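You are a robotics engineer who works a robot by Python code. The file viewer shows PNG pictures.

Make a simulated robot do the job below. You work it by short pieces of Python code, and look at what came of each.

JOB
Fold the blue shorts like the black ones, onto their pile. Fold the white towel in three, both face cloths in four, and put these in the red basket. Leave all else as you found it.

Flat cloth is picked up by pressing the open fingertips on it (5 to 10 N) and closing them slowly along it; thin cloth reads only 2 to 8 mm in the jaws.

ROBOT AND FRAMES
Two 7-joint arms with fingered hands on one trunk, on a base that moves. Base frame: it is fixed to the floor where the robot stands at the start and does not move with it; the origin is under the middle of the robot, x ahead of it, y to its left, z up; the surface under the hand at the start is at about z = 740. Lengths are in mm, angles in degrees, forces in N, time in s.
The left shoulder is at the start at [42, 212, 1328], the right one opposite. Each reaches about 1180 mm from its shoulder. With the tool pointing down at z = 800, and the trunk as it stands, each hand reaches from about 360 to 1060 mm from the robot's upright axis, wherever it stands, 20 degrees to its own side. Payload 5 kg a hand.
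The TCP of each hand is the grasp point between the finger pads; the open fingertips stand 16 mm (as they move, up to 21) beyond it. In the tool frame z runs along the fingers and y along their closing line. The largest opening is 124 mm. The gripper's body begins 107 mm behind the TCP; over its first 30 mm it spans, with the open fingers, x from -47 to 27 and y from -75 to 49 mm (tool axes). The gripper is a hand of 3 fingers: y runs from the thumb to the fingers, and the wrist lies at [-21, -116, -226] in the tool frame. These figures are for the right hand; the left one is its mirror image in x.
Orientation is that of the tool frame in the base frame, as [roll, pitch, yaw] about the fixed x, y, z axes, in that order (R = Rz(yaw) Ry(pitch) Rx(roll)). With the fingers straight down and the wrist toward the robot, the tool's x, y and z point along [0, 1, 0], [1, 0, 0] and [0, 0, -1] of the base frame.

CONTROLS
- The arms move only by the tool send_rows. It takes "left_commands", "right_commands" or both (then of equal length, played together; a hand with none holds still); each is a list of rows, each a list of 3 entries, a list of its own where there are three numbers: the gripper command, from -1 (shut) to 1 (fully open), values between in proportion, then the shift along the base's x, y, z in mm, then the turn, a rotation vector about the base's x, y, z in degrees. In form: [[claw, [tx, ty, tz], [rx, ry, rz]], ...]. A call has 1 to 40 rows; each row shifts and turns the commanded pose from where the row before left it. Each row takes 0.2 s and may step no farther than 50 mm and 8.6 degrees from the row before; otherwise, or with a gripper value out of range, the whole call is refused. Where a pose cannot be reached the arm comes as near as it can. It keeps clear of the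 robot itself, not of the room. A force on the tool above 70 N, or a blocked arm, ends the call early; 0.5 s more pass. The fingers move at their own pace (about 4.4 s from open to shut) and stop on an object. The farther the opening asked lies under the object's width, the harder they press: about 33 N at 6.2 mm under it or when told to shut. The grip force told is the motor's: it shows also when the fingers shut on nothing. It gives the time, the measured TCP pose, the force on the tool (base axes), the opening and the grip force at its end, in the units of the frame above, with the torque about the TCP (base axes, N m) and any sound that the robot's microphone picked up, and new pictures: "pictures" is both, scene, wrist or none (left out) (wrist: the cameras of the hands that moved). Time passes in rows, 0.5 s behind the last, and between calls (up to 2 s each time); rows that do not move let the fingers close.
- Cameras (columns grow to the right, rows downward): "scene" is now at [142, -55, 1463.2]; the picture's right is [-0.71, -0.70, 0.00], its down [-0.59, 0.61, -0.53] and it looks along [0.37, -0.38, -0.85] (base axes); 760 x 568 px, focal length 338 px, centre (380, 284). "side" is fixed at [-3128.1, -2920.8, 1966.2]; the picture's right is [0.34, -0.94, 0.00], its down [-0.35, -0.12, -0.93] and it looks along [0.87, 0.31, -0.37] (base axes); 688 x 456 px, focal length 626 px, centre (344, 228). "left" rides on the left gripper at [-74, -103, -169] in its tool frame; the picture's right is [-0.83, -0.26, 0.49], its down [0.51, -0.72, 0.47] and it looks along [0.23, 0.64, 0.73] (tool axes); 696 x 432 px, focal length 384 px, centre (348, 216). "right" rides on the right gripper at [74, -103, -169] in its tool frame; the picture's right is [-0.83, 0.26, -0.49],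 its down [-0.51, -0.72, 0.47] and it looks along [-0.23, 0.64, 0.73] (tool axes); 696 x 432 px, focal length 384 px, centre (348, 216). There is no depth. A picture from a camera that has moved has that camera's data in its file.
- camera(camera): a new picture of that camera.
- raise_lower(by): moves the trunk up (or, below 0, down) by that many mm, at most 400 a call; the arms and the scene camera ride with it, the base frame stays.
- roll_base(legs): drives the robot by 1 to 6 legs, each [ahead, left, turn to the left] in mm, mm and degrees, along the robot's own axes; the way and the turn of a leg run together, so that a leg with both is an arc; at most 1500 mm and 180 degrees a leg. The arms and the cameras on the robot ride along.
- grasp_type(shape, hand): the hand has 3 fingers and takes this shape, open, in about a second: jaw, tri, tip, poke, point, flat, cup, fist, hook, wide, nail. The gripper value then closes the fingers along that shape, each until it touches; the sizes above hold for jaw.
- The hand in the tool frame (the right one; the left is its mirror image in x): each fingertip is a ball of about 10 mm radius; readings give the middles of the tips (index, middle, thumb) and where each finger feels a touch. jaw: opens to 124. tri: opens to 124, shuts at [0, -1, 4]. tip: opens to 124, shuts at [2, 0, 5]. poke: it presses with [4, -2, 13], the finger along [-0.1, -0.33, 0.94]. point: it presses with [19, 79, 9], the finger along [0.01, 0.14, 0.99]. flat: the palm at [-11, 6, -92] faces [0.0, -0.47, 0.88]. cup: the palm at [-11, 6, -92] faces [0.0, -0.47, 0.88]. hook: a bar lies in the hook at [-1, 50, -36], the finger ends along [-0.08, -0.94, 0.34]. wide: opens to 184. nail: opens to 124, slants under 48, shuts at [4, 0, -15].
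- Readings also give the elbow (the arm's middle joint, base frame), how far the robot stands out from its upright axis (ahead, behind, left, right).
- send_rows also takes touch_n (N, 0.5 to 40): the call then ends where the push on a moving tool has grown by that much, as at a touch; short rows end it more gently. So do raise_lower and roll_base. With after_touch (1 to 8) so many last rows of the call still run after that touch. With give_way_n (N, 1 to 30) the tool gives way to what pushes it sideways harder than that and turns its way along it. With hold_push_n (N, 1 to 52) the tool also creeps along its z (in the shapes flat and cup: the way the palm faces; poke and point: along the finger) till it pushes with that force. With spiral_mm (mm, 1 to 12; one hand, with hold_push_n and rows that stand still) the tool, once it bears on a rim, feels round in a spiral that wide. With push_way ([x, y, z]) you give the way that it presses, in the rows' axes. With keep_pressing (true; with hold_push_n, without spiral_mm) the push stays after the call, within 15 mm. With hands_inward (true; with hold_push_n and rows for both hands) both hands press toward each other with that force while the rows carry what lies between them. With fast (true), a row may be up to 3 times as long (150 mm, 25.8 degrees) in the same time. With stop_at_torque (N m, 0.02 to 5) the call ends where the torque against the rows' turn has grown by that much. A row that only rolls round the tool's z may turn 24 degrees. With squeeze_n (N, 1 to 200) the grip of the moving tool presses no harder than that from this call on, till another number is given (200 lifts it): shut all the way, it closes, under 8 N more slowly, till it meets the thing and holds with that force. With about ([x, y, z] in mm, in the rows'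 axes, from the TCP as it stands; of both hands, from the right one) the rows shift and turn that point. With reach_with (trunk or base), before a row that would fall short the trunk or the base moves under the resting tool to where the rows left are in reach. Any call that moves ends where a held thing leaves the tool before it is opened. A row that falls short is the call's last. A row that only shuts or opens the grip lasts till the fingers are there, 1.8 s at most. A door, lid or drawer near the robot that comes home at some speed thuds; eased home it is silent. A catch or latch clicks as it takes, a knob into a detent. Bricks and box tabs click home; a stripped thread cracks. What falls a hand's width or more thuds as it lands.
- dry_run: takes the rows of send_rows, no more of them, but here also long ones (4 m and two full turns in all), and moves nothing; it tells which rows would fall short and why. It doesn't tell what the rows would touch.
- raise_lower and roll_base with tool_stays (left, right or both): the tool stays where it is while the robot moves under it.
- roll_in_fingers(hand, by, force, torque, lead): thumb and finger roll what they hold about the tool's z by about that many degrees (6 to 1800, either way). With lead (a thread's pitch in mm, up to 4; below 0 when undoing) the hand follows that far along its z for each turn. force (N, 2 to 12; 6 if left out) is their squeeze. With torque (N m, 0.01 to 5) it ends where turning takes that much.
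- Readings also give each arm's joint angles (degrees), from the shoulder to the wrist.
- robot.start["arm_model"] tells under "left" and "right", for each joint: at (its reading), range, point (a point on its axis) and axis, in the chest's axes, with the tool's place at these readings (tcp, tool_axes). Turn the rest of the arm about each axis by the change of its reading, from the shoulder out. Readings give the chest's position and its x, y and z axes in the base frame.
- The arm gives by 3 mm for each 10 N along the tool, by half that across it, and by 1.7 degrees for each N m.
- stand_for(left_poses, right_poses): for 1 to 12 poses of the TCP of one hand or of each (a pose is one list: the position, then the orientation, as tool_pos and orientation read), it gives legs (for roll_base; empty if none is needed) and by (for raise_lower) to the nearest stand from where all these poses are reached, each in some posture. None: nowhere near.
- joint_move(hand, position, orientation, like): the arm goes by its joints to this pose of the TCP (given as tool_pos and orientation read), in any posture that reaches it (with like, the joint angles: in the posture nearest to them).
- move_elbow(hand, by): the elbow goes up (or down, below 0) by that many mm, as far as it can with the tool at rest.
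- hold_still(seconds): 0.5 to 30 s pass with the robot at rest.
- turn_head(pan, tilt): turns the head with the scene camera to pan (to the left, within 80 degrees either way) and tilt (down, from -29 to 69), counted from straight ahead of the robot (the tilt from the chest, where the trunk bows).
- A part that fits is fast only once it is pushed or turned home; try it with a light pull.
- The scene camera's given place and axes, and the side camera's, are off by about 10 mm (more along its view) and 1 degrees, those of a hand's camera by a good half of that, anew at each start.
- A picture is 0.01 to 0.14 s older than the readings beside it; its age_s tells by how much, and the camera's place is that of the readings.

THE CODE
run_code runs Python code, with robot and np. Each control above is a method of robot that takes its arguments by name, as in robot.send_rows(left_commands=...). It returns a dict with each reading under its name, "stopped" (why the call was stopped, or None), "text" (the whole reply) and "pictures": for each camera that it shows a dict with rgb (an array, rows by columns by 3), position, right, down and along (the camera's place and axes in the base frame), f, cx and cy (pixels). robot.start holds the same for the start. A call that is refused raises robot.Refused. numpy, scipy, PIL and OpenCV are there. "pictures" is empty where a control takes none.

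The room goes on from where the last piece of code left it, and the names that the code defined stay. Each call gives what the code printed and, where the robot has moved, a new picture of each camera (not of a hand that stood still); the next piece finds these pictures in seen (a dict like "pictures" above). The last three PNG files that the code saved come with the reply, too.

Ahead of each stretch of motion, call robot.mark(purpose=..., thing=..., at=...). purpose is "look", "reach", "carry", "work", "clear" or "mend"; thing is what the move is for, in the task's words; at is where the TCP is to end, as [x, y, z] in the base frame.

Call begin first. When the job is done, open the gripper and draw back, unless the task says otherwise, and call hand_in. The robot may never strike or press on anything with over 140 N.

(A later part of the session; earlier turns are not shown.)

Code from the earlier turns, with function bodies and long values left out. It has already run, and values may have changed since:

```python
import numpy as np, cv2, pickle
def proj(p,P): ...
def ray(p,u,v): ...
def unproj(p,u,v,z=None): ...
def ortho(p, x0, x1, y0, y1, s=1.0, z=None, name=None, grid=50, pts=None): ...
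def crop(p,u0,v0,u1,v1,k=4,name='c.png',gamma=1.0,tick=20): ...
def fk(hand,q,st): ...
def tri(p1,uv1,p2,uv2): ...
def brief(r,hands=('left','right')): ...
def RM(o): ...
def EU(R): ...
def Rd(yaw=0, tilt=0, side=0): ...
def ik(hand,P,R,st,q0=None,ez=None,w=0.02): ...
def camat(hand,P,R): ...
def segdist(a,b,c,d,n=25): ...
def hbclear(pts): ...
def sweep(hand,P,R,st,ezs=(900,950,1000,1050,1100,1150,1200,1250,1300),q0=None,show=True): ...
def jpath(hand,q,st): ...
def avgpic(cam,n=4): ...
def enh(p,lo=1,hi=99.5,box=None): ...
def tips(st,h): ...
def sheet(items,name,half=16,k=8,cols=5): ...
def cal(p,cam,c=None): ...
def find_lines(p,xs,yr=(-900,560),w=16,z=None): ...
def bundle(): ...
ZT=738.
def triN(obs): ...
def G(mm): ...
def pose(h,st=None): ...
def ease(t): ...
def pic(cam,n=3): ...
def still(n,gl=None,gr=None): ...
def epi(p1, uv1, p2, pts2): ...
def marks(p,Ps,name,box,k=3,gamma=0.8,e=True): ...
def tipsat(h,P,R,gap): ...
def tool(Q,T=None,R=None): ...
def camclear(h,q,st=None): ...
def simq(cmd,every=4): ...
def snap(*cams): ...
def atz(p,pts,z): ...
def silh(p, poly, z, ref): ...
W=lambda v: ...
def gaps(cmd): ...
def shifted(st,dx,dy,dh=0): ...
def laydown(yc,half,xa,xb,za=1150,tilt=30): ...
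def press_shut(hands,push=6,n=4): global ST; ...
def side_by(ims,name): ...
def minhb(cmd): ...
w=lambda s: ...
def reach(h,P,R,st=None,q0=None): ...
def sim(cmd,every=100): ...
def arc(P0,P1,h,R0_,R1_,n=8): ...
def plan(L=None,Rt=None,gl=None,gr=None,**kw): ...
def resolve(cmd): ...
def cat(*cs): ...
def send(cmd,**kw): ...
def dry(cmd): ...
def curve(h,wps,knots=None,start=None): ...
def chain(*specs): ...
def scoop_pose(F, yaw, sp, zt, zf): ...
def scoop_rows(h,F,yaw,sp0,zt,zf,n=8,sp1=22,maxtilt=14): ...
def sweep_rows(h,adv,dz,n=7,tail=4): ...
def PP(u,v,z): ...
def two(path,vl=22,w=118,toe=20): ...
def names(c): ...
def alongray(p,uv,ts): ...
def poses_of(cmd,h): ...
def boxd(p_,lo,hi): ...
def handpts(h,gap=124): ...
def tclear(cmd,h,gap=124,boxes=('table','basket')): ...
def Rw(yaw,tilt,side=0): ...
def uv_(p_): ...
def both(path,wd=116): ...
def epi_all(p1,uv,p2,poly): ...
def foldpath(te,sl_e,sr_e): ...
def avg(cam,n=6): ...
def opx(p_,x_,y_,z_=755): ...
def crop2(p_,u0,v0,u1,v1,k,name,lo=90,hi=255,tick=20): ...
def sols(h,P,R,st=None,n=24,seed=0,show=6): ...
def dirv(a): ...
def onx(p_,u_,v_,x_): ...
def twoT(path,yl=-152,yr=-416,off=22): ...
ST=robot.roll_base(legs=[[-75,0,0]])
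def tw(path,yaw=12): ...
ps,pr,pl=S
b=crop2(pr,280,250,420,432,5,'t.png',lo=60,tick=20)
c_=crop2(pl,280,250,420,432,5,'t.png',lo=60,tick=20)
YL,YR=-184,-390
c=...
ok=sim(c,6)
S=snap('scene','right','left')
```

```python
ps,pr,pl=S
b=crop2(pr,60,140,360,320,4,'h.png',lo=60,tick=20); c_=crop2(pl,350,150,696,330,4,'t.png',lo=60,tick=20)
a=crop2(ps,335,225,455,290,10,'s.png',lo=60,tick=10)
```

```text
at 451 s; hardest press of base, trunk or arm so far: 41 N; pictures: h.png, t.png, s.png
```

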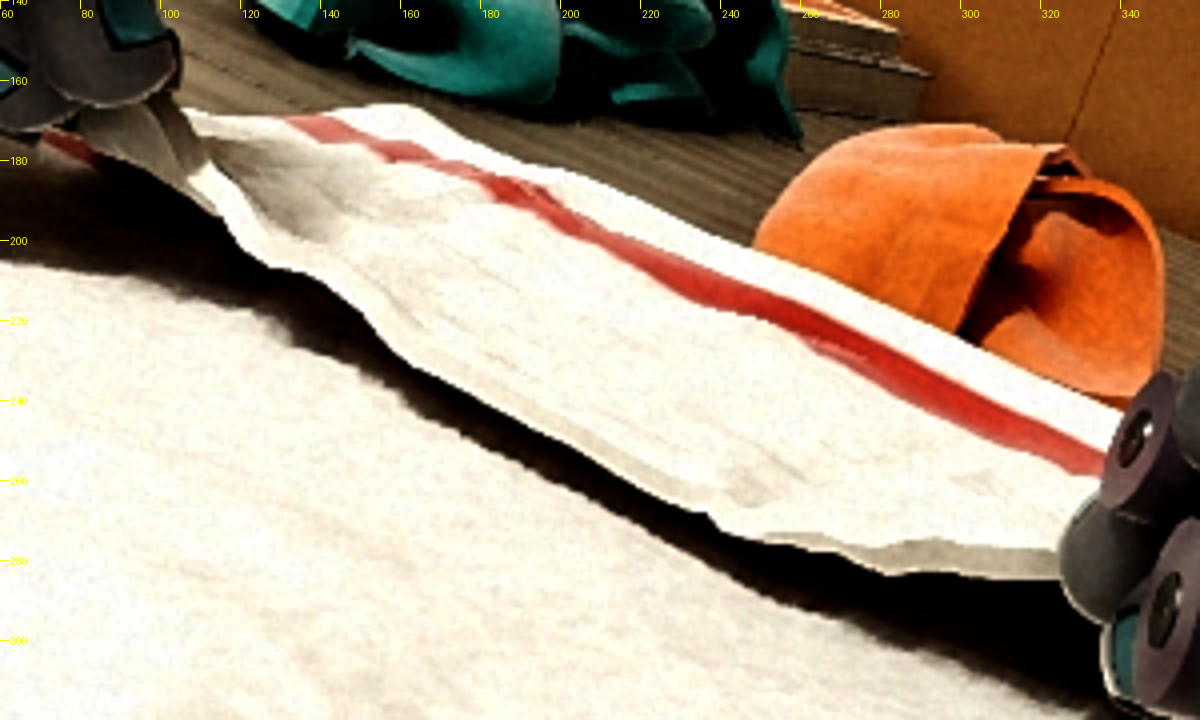

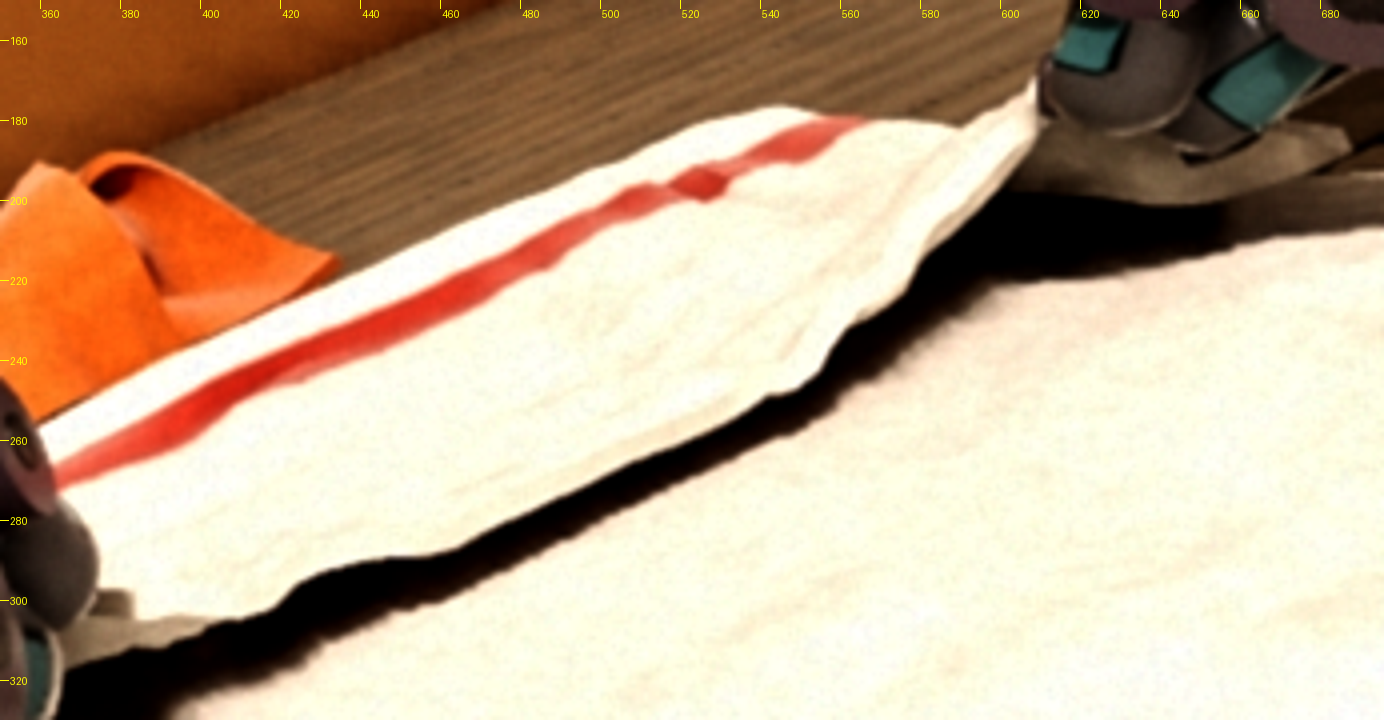

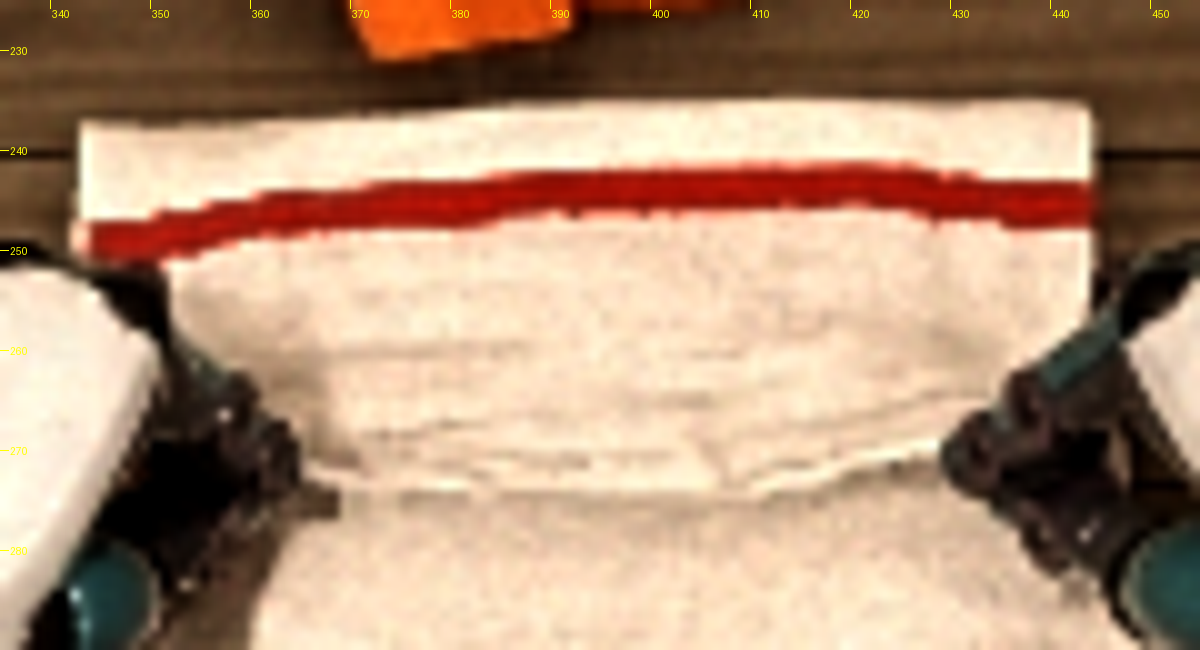

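```python
print('stripe L',triN([(ps,(343.5,249)),(pr,(136,169.5))]))
print('stripe R',triN([(ps,(444,245.5)),(pl,(560,179.5))]))
print('fold L',triN([(ps,(343,238)),(pr,(160,166.5))]))
print('fold R',triN([(ps,(444,236.5)),(pl,(541,177))]))
print('edge kink',triN([(ps,(408,275)),(pr,(240,272)),(pl,(548,248))]))
print('R corner', triN([(pl,(687,186)),(pr,(381,356))]))
for z in (748,755,762): print(z,unproj(ps,395,235.5,z).round(),unproj(ps,395,244,z).round(),unproj(ps,395,274.5,z).round())
```

```text
stripe L (array([ 384.9, -139.9,  755.1]), [[0.4, -0.6], [-2.3, 0.5]])
stripe R (array([ 389.2, -425.1,  755.3]), [[0.2, 0.3], [-1.2, -0.2]])
fold L (array([ 422.6, -135.8,  758.4]), [[0.0, -0.1], [-0.2, 0.0]])
fold R (array([ 421.8, -430. ,  756.4]), [[0.6, 0.7], [-2.8, -0.4]])
edge kink (array([ 286.6, -316.7,  753.8]), [[0.3, 0.2], [-2.9, 3.9], [-4.0, -4.2]])
R corner (array([ 270.8, -414. ,  756. ]), [[-1.6, -2.0], [-1.3, 2.8]])
748 [ 440. -287.  748.] [ 406. -286.  748.] [ 294. -282.  748.]
755 [ 433. -287.  755.] [ 399. -285.  755.] [ 289. -281.  755.]
762 [ 426. -286.  762.] [ 393. -285.  762.] [ 283. -281.  762.]
at 451 s; hardest press of base, trunk or arm so far: 41 N; pictures: none, as the robot has not moved
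```

```python
cl=np.array([79.,-133.]);cr=np.array([82.,-430.])
yl_,yr_=-38,38
hl=cl+19*dirv(yl_)[:2];hr=cr+19*dirv(yr_)[:2]
c1_=plan(**tw([(263,780,40,16)]),v=8)
c2_={k:[[G(22),[0,0,0],[0,0,0]]]*2 for k in ('left_commands','right_commands')}
c3_=plan(L=[((238,YL+6,806),Rw(-14,36,-14)),((160,-160,815),Rw(-26,16,-6)),((*hl,790),Rw(yl_,0,0))],Rt=[((238,YR-6,806),Rw(14,36,14)),((160,-405,815),Rw(26,16,6)),((*hr,790),Rw(yr_,0,0))],gl=lambda s:G(22+23*min(1,max(0,s-.2)*2)),gr=lambda s:G(22+23*min(1,max(0,s-.2)*2)),v=30)
c=chain(c1_,c2_,dict(L=[((238,YL+6,806),Rw(-14,36,-14)),((160,-160,815),Rw(-26,16,-6)),((*hl,790),Rw(yl_,0,0))],Rt=[((238,YR-6,806),Rw(14,36,14)),((160,-405,815),Rw(26,16,6)),((*hr,790),Rw(yr_,0,0))],gl=lambda s:G(22+23*min(1,max(0,s-.2)*2)),gr=lambda s:G(22+23*min(1,max(0,s-.2)*2)),v=30,tail=1))
print(sim(c,6));print(hl,hr)
```

```text
left 5 [ 237. -178.  806.] [ 32.  39. -46. 107. -17. -24.  70.] elb [-278.  250.  959.]
   right 5 [ 237. -396.  806.] [ 28.  45. -39. 106.  -9. -17.  64.] elb [-312. -778.  982.]
   left 11 [  99. -146.  793.] [ 58.  53. -74. 121.  30. -50.  38.] elb [-191.  329. 1092.]
   right 11 [ 102. -417.  793.] [ 55.  61. -71. 120.  36. -43.  31.] elb [-230. -858. 1125.]
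   left 13 [  94. -145.  790.] [ 58.  53. -75. 121.  31. -51.  37.] elb [-188.  329. 1093.]
   right 13 [  97. -418.  790.] [ 56.  61. -72. 120.  37. -44.  30.] elb [-228. -857. 1126.]
  rows 14 {'err': 0, 'hb': 201, 'arms': 151, 'cam': 73, 'low': 57}
True
[  93.97220432 -144.69756803] [  96.97220432 -418.30243197]
at 451 s; hardest press of base, trunk or arm so far: 41 N; pictures: none, as the robot has not moved
```

```python
robot.mark(purpose="work",thing="white towel",at=[263,-287,780])
send(cat(c1_,c2_),quiet=True)
robot.mark(purpose="reach",thing="white towel",at=[95,-281,790])
gf_=lambda s:G(22+23*min(1,max(0,s-.2)*2))
c=plan(L=[((238,YL+6,806),Rw(-14,36,-14)),((160,-160,815),Rw(-26,16,-6)),((*hl,790),Rw(yl_,0,0))],Rt=[((238,YR-6,806),Rw(14,36,14)),((160,-405,815),Rw(26,16,6)),((*hr,790),Rw(yr_,0,0))],gl=gf_,gr=gf_,v=26,tail=1)
send(c)
S=snap('scene','right','left')
ortho(S[0],0,520,-520,-60,s=2.2,z=ZT+8,name='o.png')
```

```text
t 455.6 stopped: None | base [-439.0, -243.1, -0.1] chest [-419.1, -244.9, 1332.6]
  left pos [93.7, -145.0, 790.1] ori [-179.9, 0.1, 52.1] F [-0.2, -0.1, -0.4] gap 44.0 gf 0.1 elb [-179.9, 330.1, 1103.0] q [60.8, 53.5, -77.9, 120.5, 31.0, -50.3, 38.6]
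  right pos [96.6, -418.2, 790.0] ori [-179.8, 0.1, 127.8] F [-0.3, 0.4, 0.2] gap 42.9 gf 0.1 elb [-219.0, -858.8, 1137.9] q [59.9, 61.1, -76.6, 119.9, 36.3, -43.6, 32.6]
  > left joints allow a turn about the tool's z of: [220.0, -90.0]
  > right joints allow a turn about the tool's z of: [90.0, -210.0]
  > hardest press of base, trunk or arm so far: 41 N
  > stops so far: 1
at 456 s; hardest press of base, trunk or arm so far: 41 N; pictures: scene, right, left, side, o.png
```

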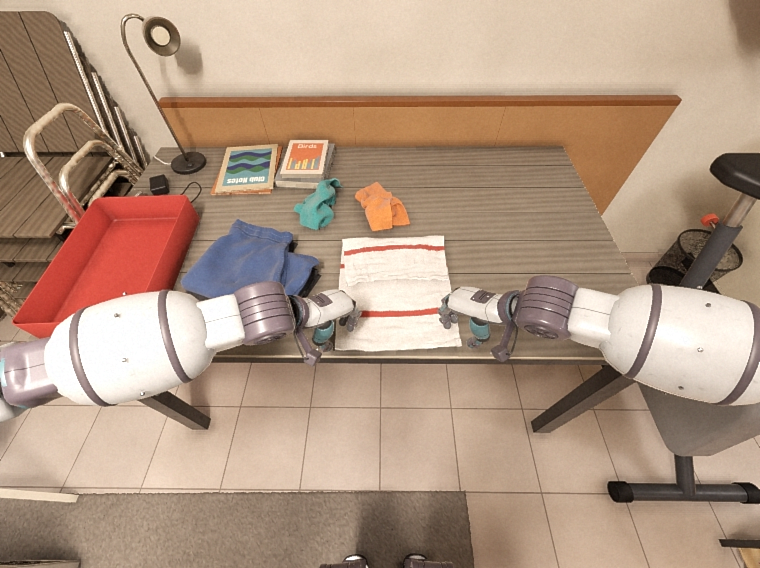

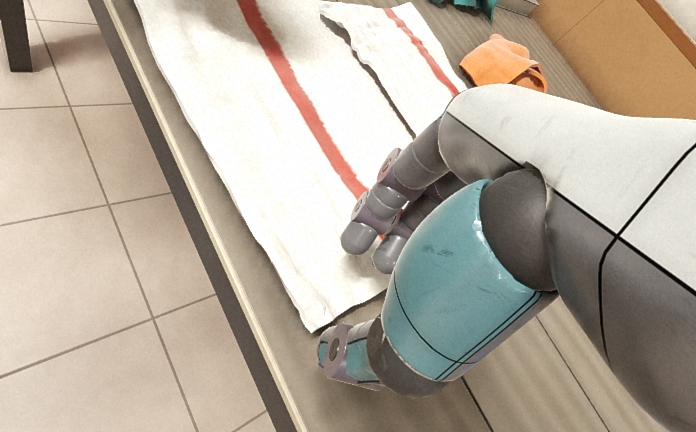

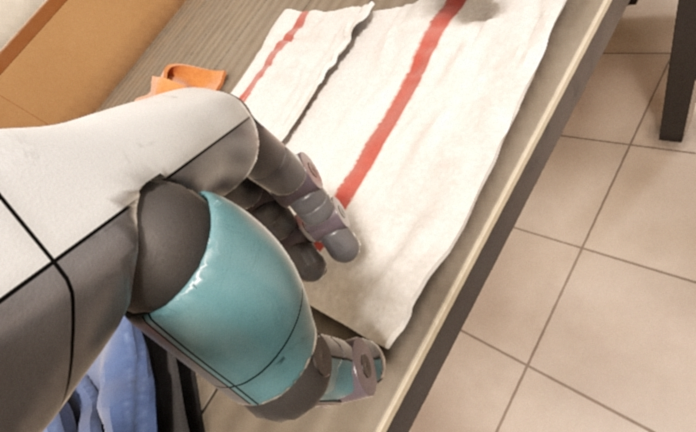

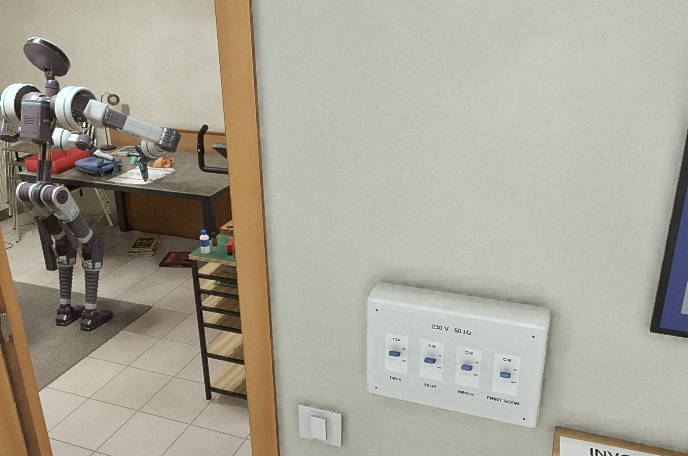

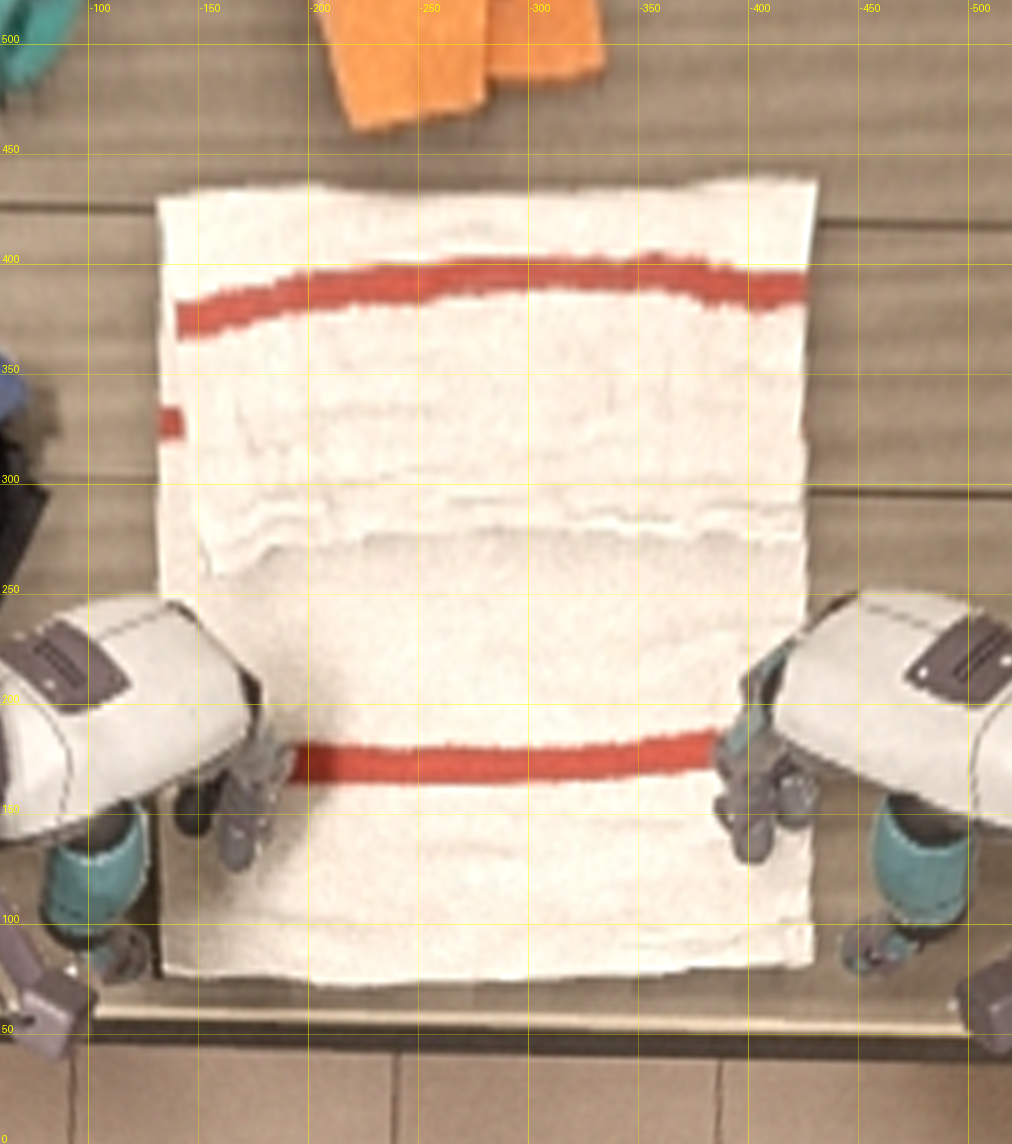

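```python
ps,pr,pl=S
b=crop2(pr,270,200,430,390,5,'t.png',lo=60,tick=20); c_=crop2(pl,280,200,460,390,5,'t.png',lo=60,tick=20)
side_by([c_,b],'h.png')
uL=proj(ps,(77.5,-133.5,746))[0];uR=proj(ps,(81,-429.5,746))[0]
print(triN([(ps,uL),(pl,(388.5,348))]),triN([(ps,uR),(pr,(311,333))]))
for z in (741,744,747): print(z,unproj(pl,388.5,348,z).round(1),unproj(pr,311,333,z).round(1))
for h in ('left','right'): print(ST[h+'_fingertips'])
print('table edge',unproj(pl,400,390,738).round(),unproj(pl,440,312,738).round(),unproj(pr,290,385,738).round(),unproj(pr,250,310,738).round())
```

```text
(array([  74.8, -134.4,  751.5]), [[0.0, 0.0], [-0.2, -0.1]]) (array([  73.5, -425.4,  761.9]), [[0.0, -0.1], [-0.2, 0.1]])
741 [  80.  -134.1  741. ] [  85.1 -425.4  741. ]
744 [  78.5 -134.2  744. ] [  83.4 -425.4  744. ]
747 [  77.  -134.3  747. ] [  81.8 -425.4  747. ]
[[-7.4, 32.3, 4.9], [16.0, 32.2, 4.9], [-0.6, -32.5, 3.7]]
[[8.0, 32.0, 5.4], [-14.6, 32.5, 4.7], [0.5, -32.5, 4.2]]
table edge [  63. -118.  738.] [  63. -167.  738.] [  60. -444.  738.] [  58. -397.  738.]
at 456 s; hardest press of base, trunk or arm so far: 41 N; pictures: t.png, h.png
```

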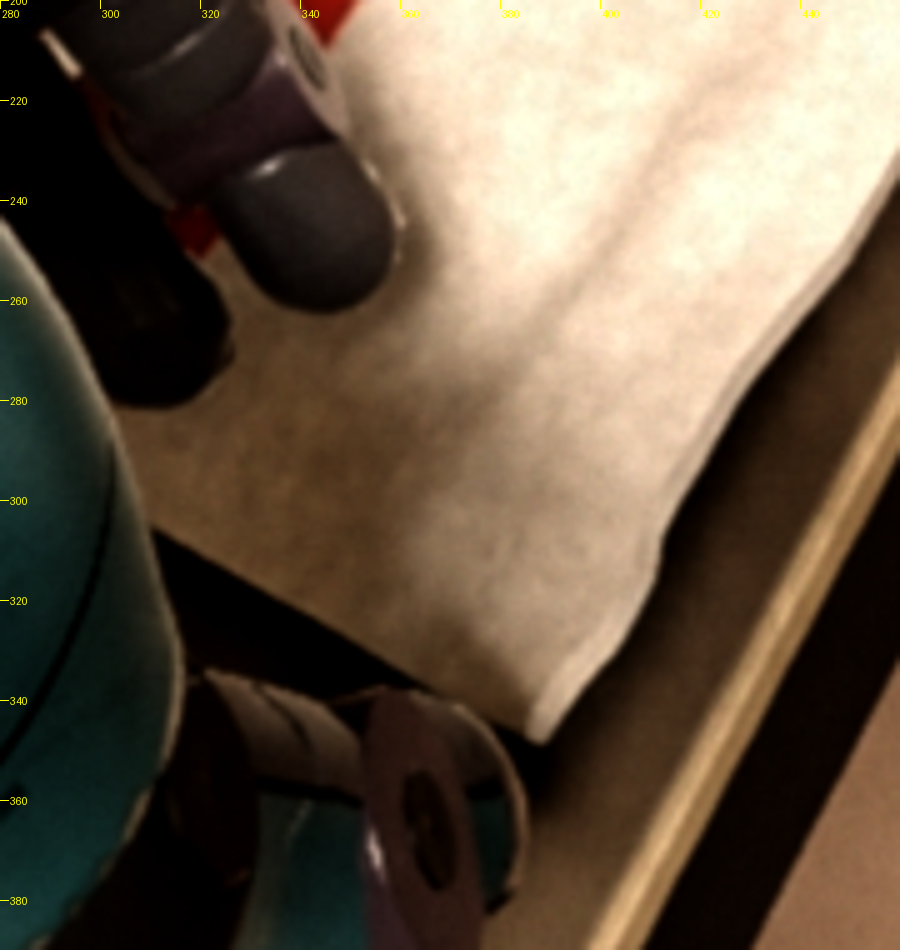

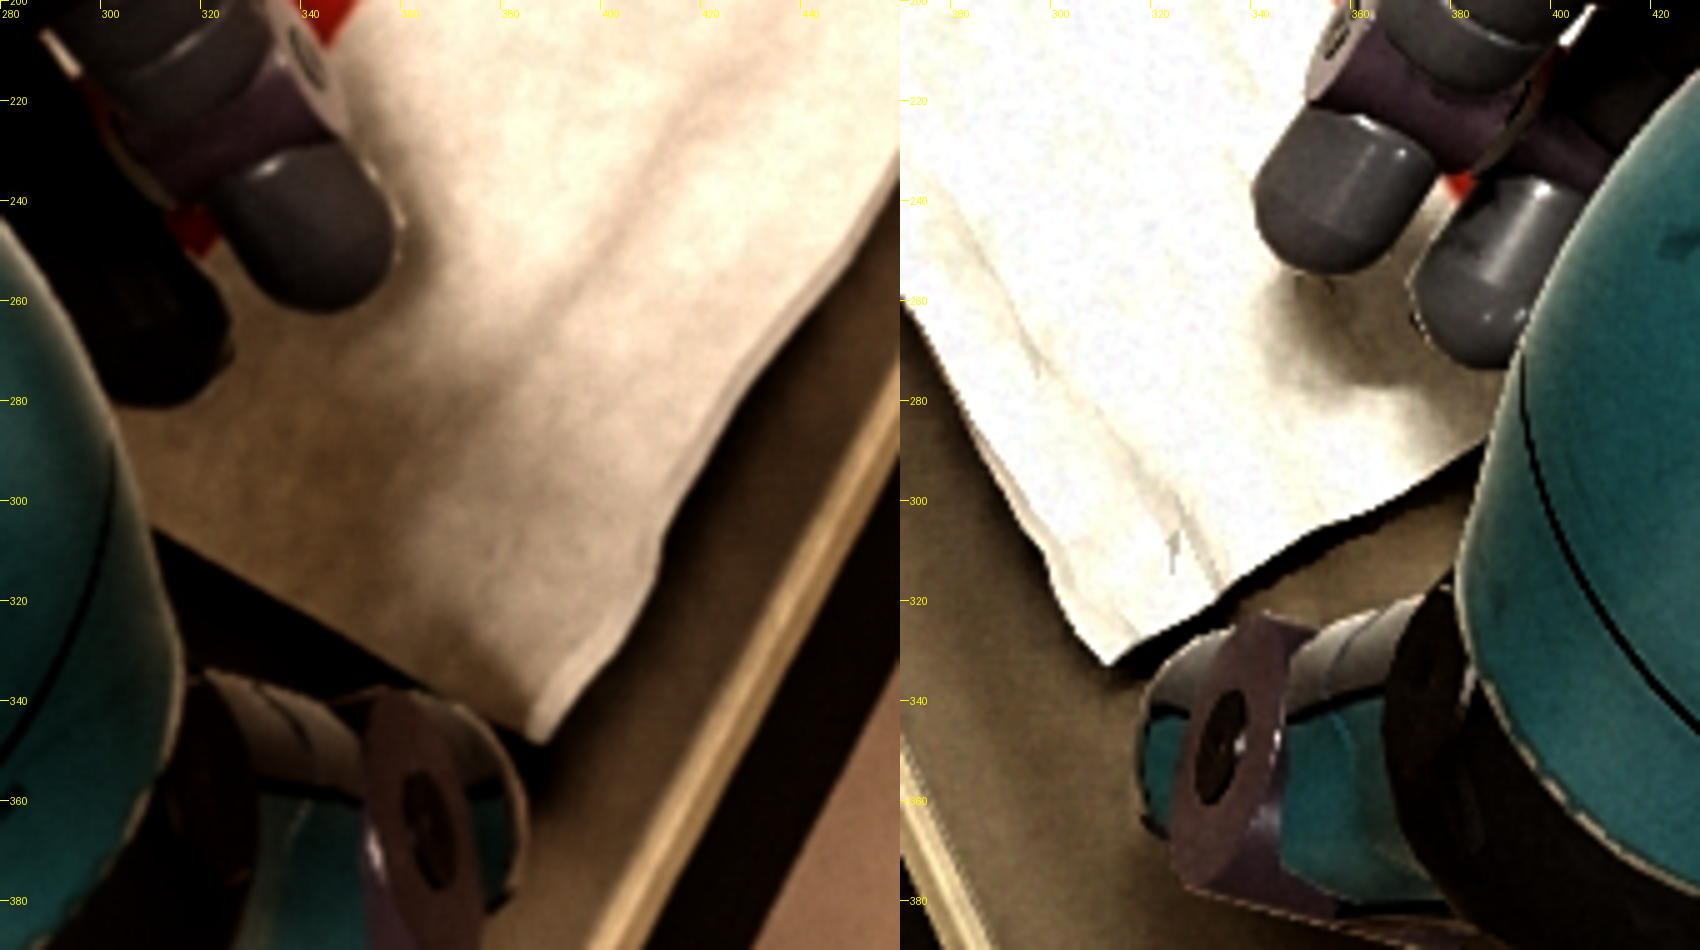

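```python
robot.mark(purpose="reach",thing="white towel",at=[93,-280,757])
c=plan(L=[((90.3,-148.3,772),Rw(-47,0,0)),((90.3,-148.3,759),Rw(-47,0,0))],Rt=[((96.5,-412.5,772),Rw(42,0,0)),((96.5,-412.5,759),Rw(42,0,0))],v=10)
send(c,quiet=True)
press_shut(['left','right'],7)
S=snap('scene','right','left');ps,pr,pl=S
b=crop2(pr,230,180,430,400,4,'t.png',lo=60,tick=20); c_=crop2(pl,270,180,470,400,4,'t.png',lo=60,tick=20)
side_by([c_,b],'t.png')
ortho(S[0],0,520,-520,-60,s=2.2,z=ZT+8,name='o.png')
```

```text
t 461.7 stopped: None | base [-439.0, -243.1, -0.1] chest [-420.5, -244.7, 1333.4]
  left pos [90.7, -150.0, 755.3] ori [179.4, 0.1, 42.6] F [0.0, -4.7, 7.3] gap 9.6 gf 32.8 elb [-173.0, 325.9, 1104.0] q [62.2, 52.8, -82.3, 115.7, 36.0, -41.4, 27.3]
  right pos [97.5, -410.0, 758.7] ori [179.4, 0.0, 132.5] F [0.1, 4.7, 7.6] gap 3.0 gf 33.4 elb [-213.0, -850.0, 1127.0] q [59.2, 59.2, -78.5, 115.9, 37.9, -38.5, 26.4]
  > left joints allow a turn about the tool's z of: [210.0, -100.0]
  > right joints allow a turn about the tool's z of: [100.0, -210.0]
  > hardest press of base, trunk or arm so far: 41 N
  > stops so far: 1
  tips [[-9.5, 23.2, 3.9], [16.2, 19.4, 3.9], [-1.1, 2.7, 1.2]]
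  tips [[8.7, 18.4, 4.8], [-15.0, 9.1, 2.3], [1.9, 2.6, 0.6]]
at 462 s; hardest press of base, trunk or arm so far: 41 N; pictures: scene, right, left, side, t.png, o.png
```

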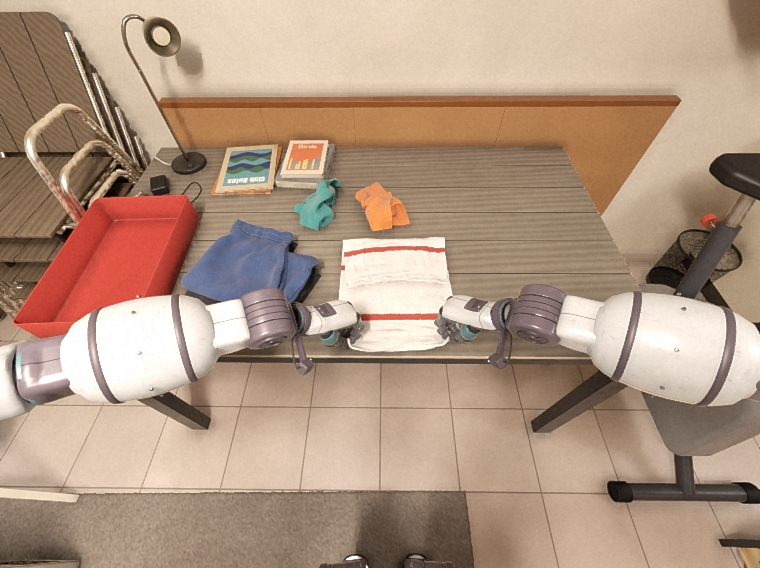

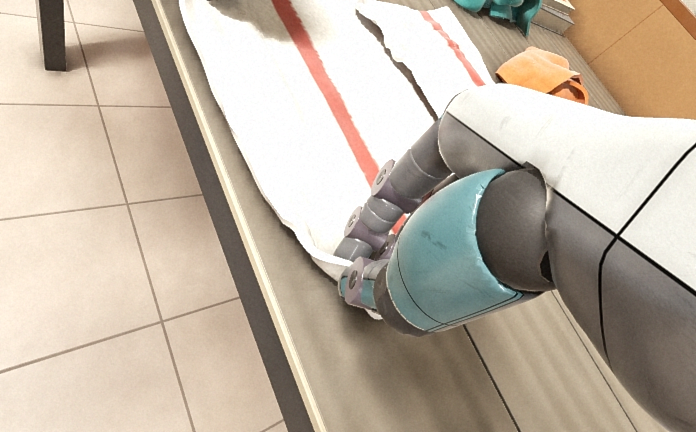

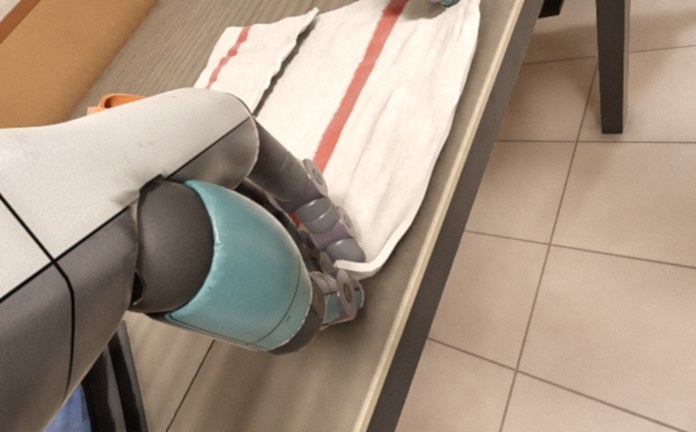

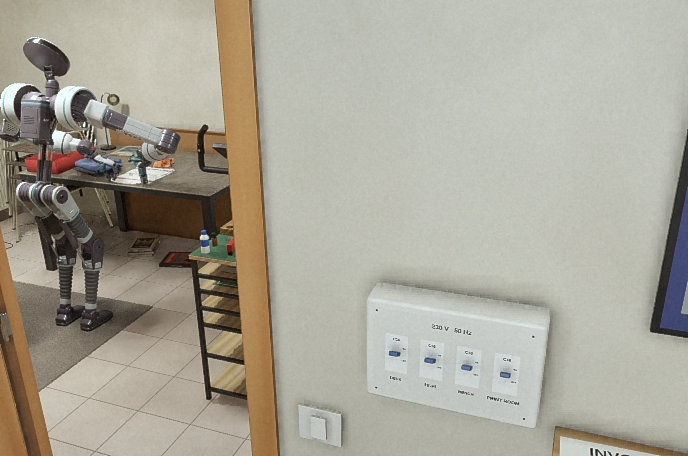

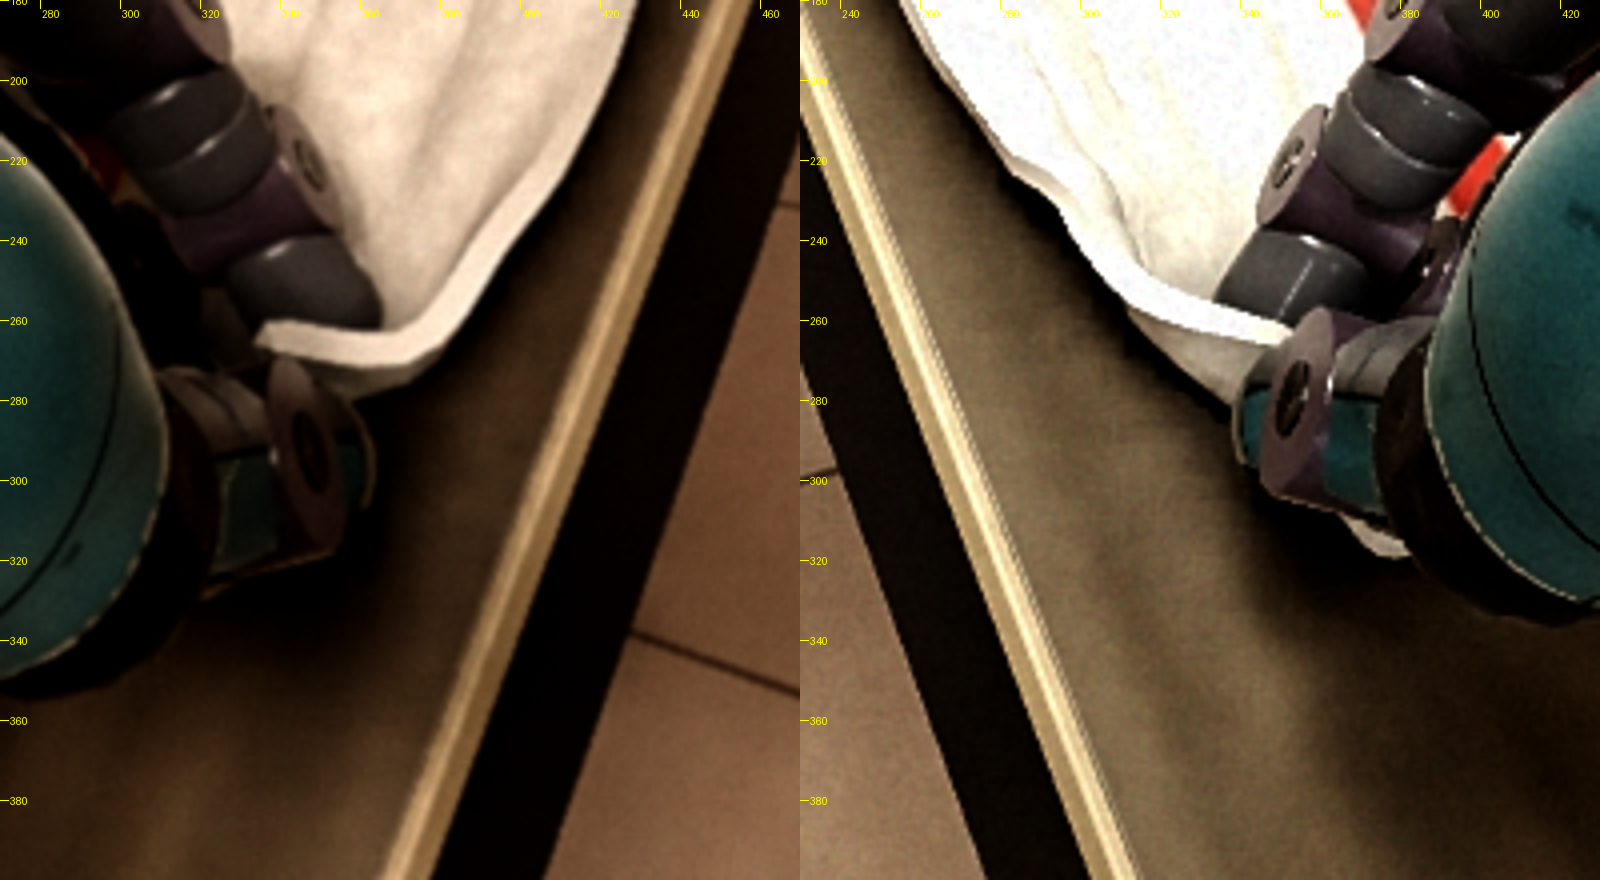

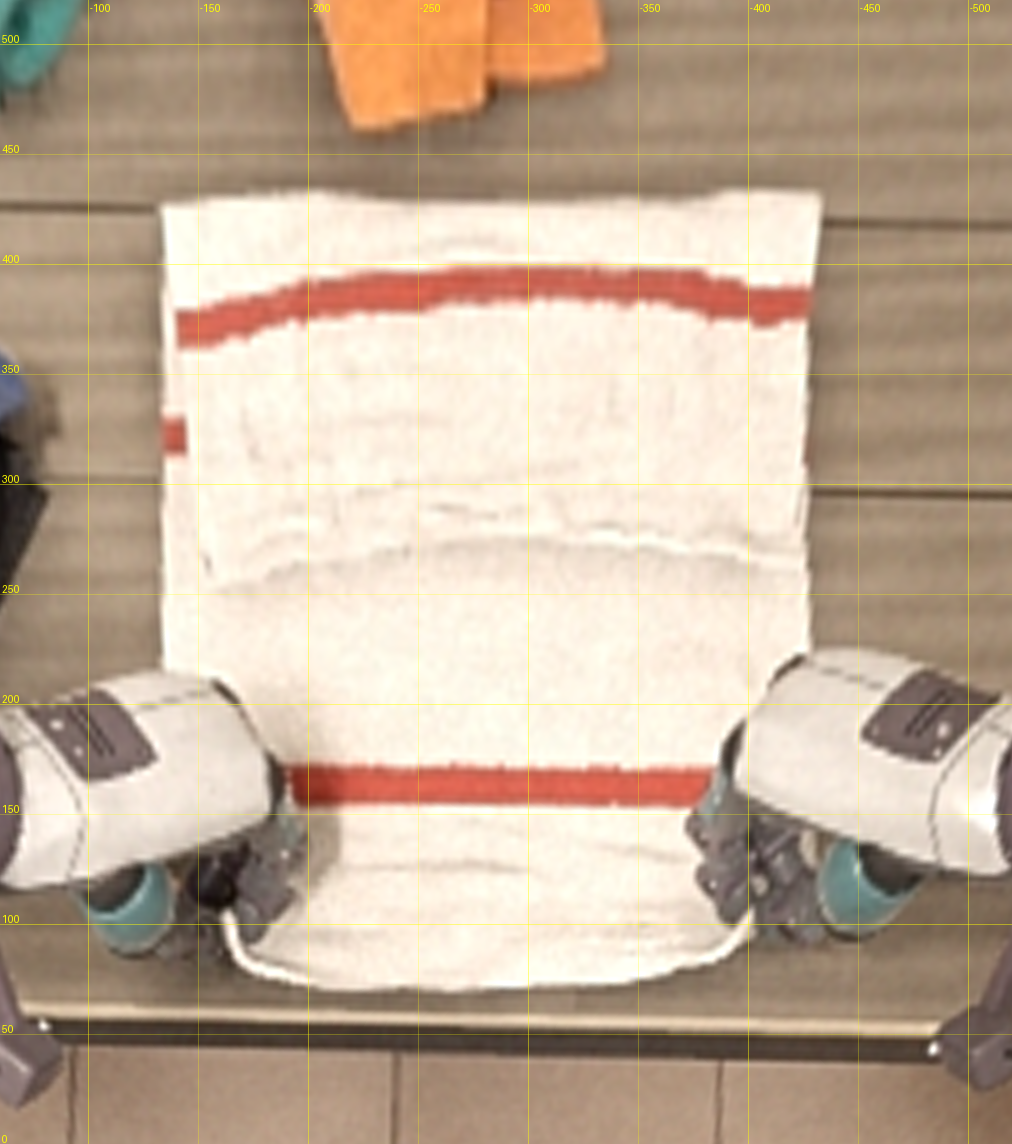

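```python
YL,YR=-156,-406
c=plan(L=[((88,-156,775),Rw(-42,3,0)),((62,YL,822),Rw(-28,12,-6)),((17,YL,862),Rw(-18,18,-12))],Rt=[((93,-405,777),Rw(38,3,0)),((64,YR,822),Rw(27,12,6)),((17,YR,862),Rw(18,18,12))],v=20,tail=1)
print(sim(c,4),gaps(c))
print(ST['text'][-900:])
```

```text
left 3 [  85. -156.  786.] [ 57.  54. -76. 121.  25. -44.  40.] elb [-200.  335. 1094.]
   right 3 [  88. -405.  788.] [ 54.  62. -73. 121.  28. -40.  39.] elb [-241. -861. 1125.]
   left 7 [  56. -156.  829.] [ 45.  58. -67. 130.   9. -46.  60.] elb [-259.  355. 1083.]
   right 7 [  56. -406.  831.] [ 41.  67. -63. 130.  11. -37.  60.] elb [-300. -883. 1132.]
   left 11 [  17. -156.  862.] [ 35.  60. -62. 138.  -5. -49.  73.] elb [-305.  367. 1081.]
   right 11 [  17. -406.  862.] [ 30.  70. -56. 137.  -4. -38.  77.] elb [-343. -897. 1147.]
   left 12 [  17. -156.  862.] [ 35.  60. -62. 138.  -5. -49.  73.] elb [-305.  367. 1081.]
   right 12 [  17. -406.  862.] [ 30.  70. -56. 137.  -4. -38.  77.] elb [-343. -897. 1147.]
  rows 13 {'err': 0, 'hb': 197, 'arms': 162, 'cam': 53, 'low': 185}
True [259. 254. 249. 249. 249. 250. 250. 250. 250. 250. 250. 250. 250.]

right_tool_pos: [97.5, -410.0, 758.7]
right_orientation: [179.4, 0.0, 132.5]
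right_force: [0.1, 4.7, 7.6]
right_mean force: [0.72, 3.18, 6.32]
right_moment: [0.12, -0.1, 0.05]
right_finger_gap: 3.0
right_grasp_force: 33.4
right_shape: jaw
right_fingertips: [[8.7, 18.4, 4.8], [-15.0, 9.1, 2.3], [1.9, 2.6, 0.6]]
right_joint angles: [59.2, 59.2, -78.5, 115.9, 37.9, -38.5, 26.4]
right_elbow: [-213.0, -850.0, 1127.0]
left joints allow a turn about the tool's z of: [210.0, -100.0]
right joints allow a turn about the tool's z of: [100.0, -210.0]
trunk travel left (down, up): [-512.0, 52.0]
robot x, y, heading: [-439.0, -243.1, -0.1]
stands out: [610.0, 260.0, 650.0, 690.0]
chest position: [-420.5, -244.7, 1333.4]
chest axes: [[0.9537, -0.001, -0.3009], [0.0011, 1.0, -0.0001], [0.3009, -0.0002, 0.9537]]
head pan, tilt: [0.0, 54.0]
hardest press of base, trunk or arm so far: 41 N
stops so far: 1
at 462 s; hardest press of base, trunk or arm so far: 41 N; pictures: none, as the robot has not moved
```

```python
robot.mark(purpose="work",thing="white towel",at=[17,-281,862])
send(c)
print(ST['left_fingertips'],ST['right_fingertips'])
S=snap('scene','right','left');ps,pr,pl=S
ortho(S[0],-50,470,-520,-60,s=2.2,z=ZT+8,name='o.png')
```

```text
t 464.5 stopped: None | base [-439.0, -243.1, -0.1] chest [-418.9, -244.8, 1332.0]
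  left pos [16.6, -153.9, 858.5] ori [162.3, 11.3, 68.2] F [0.1, -0.1, -0.3] gap 8.9 gf 33.5 elb [-304.0, 367.9, 1082.1] q [35.5, 60.7, -62.3, 137.6, -4.0, -48.5, 72.8]
  right pos [16.4, -408.4, 859.2] ori [162.1, -11.3, 111.5] F [0.1, 0.4, -0.2] gap 3.0 gf 32.9 elb [-343.1, -896.9, 1146.0] q [29.4, 70.4, -55.7, 136.9, -3.6, -38.5, 75.9]
  > left joints allow a turn about the tool's z of: [70.0, -80.0]
  > right joints allow a turn about the tool's z of: [90.0, -40.0]
  > hardest press of base, trunk or arm so far: 41 N
  > stops so far: 1
[[-9.2, 22.9, 4.1], [15.6, 17.8, 3.2], [0.5, 2.7, 1.2]] [[8.5, 18.6, 5.2], [-15.5, 8.5, 2.0], [0.8, 2.9, -0.1]]
at 465 s; hardest press of base, trunk or arm so far: 41 N; pictures: scene, right, left, side, o.png
```

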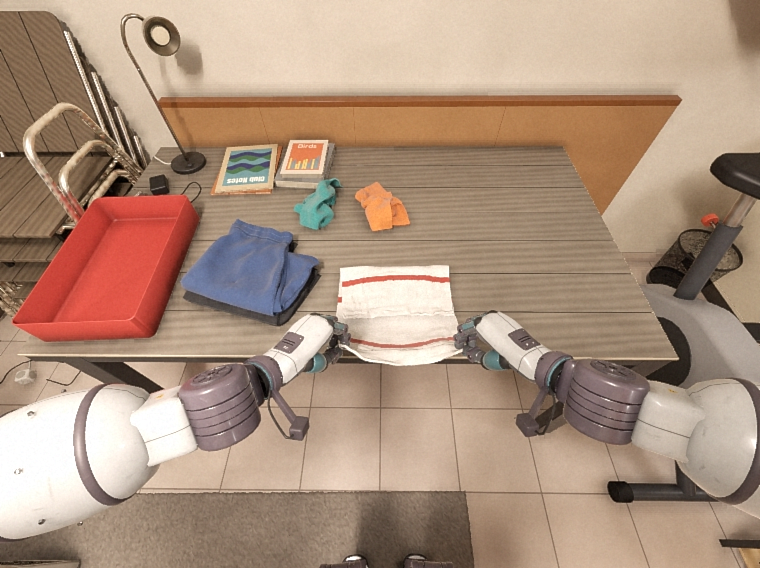

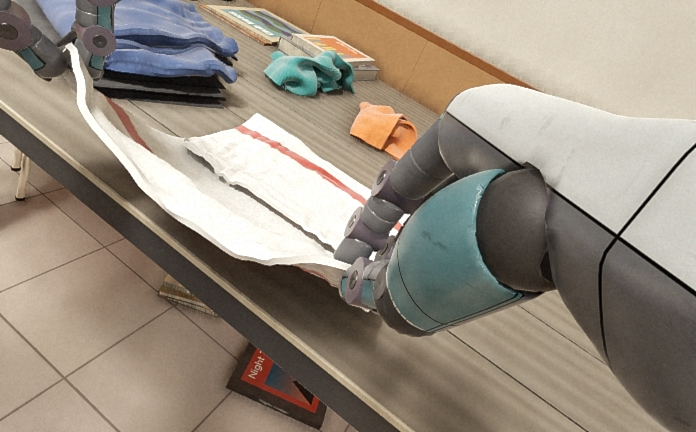

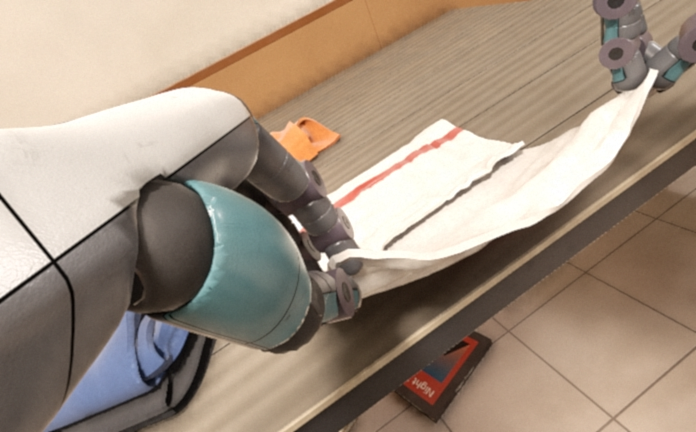

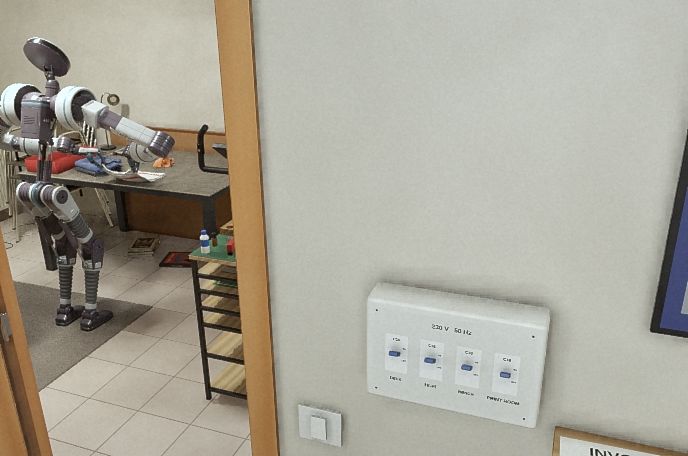

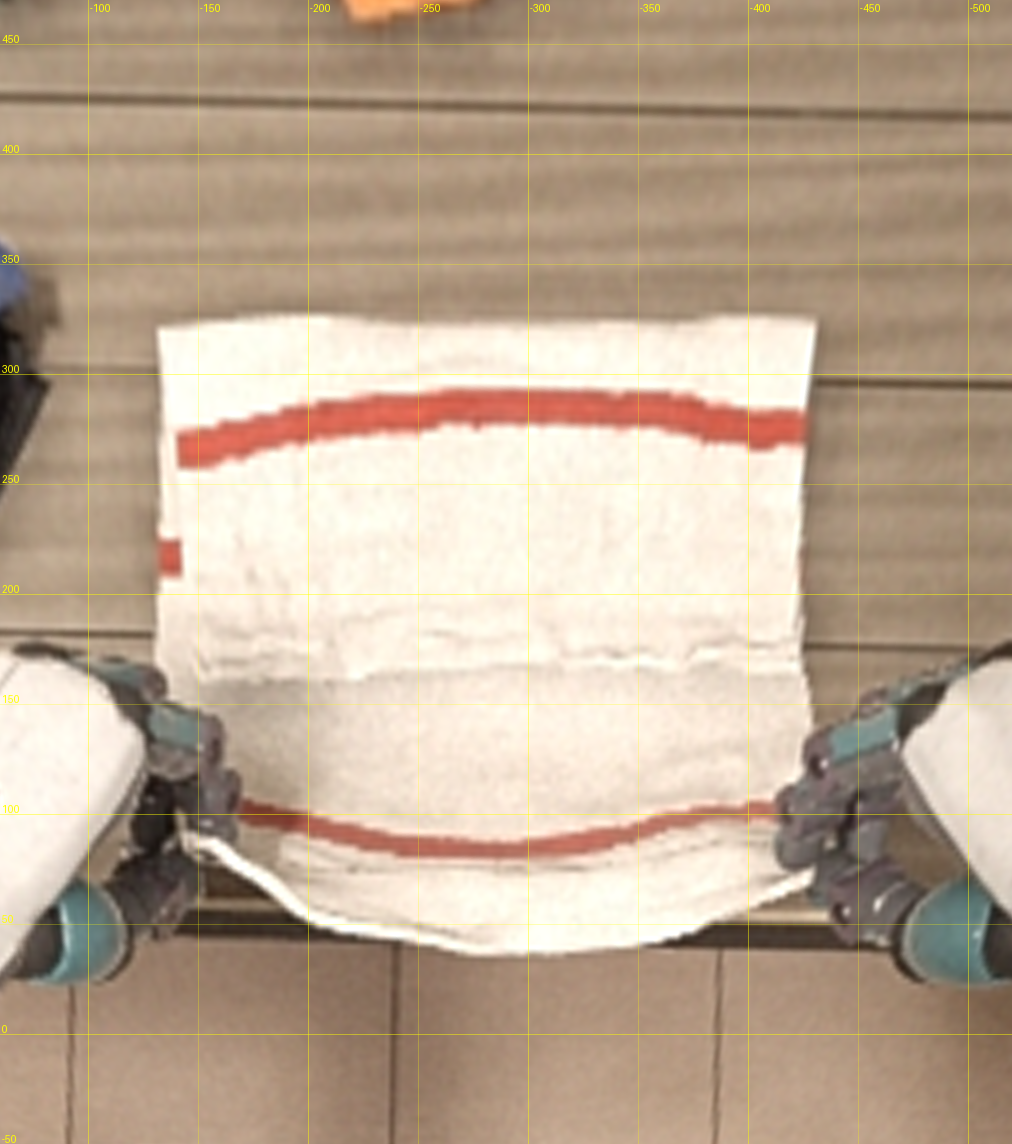

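```python
robot.mark(purpose="work",thing="white towel",at=[-113,-281,860])
ST=robot.roll_base(legs=[[-130,0,0]]);brief(ST)
S=snap('scene','right','left');ps,pr,pl=S
ortho(S[0],-150,370,-520,-60,s=2.2,z=ZT+8,name='o.png')
```

```text
t 466.5 stopped: None | base [-573.9, -249.2, -0.1] chest [-547.1, -244.7, 1332.0]
  left pos [-111.6, -153.3, 858.2] ori [162.2, 11.3, 68.7] F [-0.3, -0.1, -0.3] gap 8.9 gf 33.0 elb [-434.1, 367.8, 1080.0] q [35.3, 60.5, -62.2, 137.7, -4.2, -49.0, 72.9]
  right pos [-111.9, -407.5, 858.6] ori [162.3, -11.3, 111.6] F [0.0, 0.5, 0.0] gap 3.0 gf 32.9 elb [-470.0, -897.1, 1145.0] q [29.4, 70.4, -55.7, 136.9, -3.6, -38.5, 75.8]
  > hardest press of base, trunk or arm so far: 41 N
  > stops so far: 1
at 466 s; hardest press of base, trunk or arm so far: 41 N; pictures: scene, right, left, side, o.png
```

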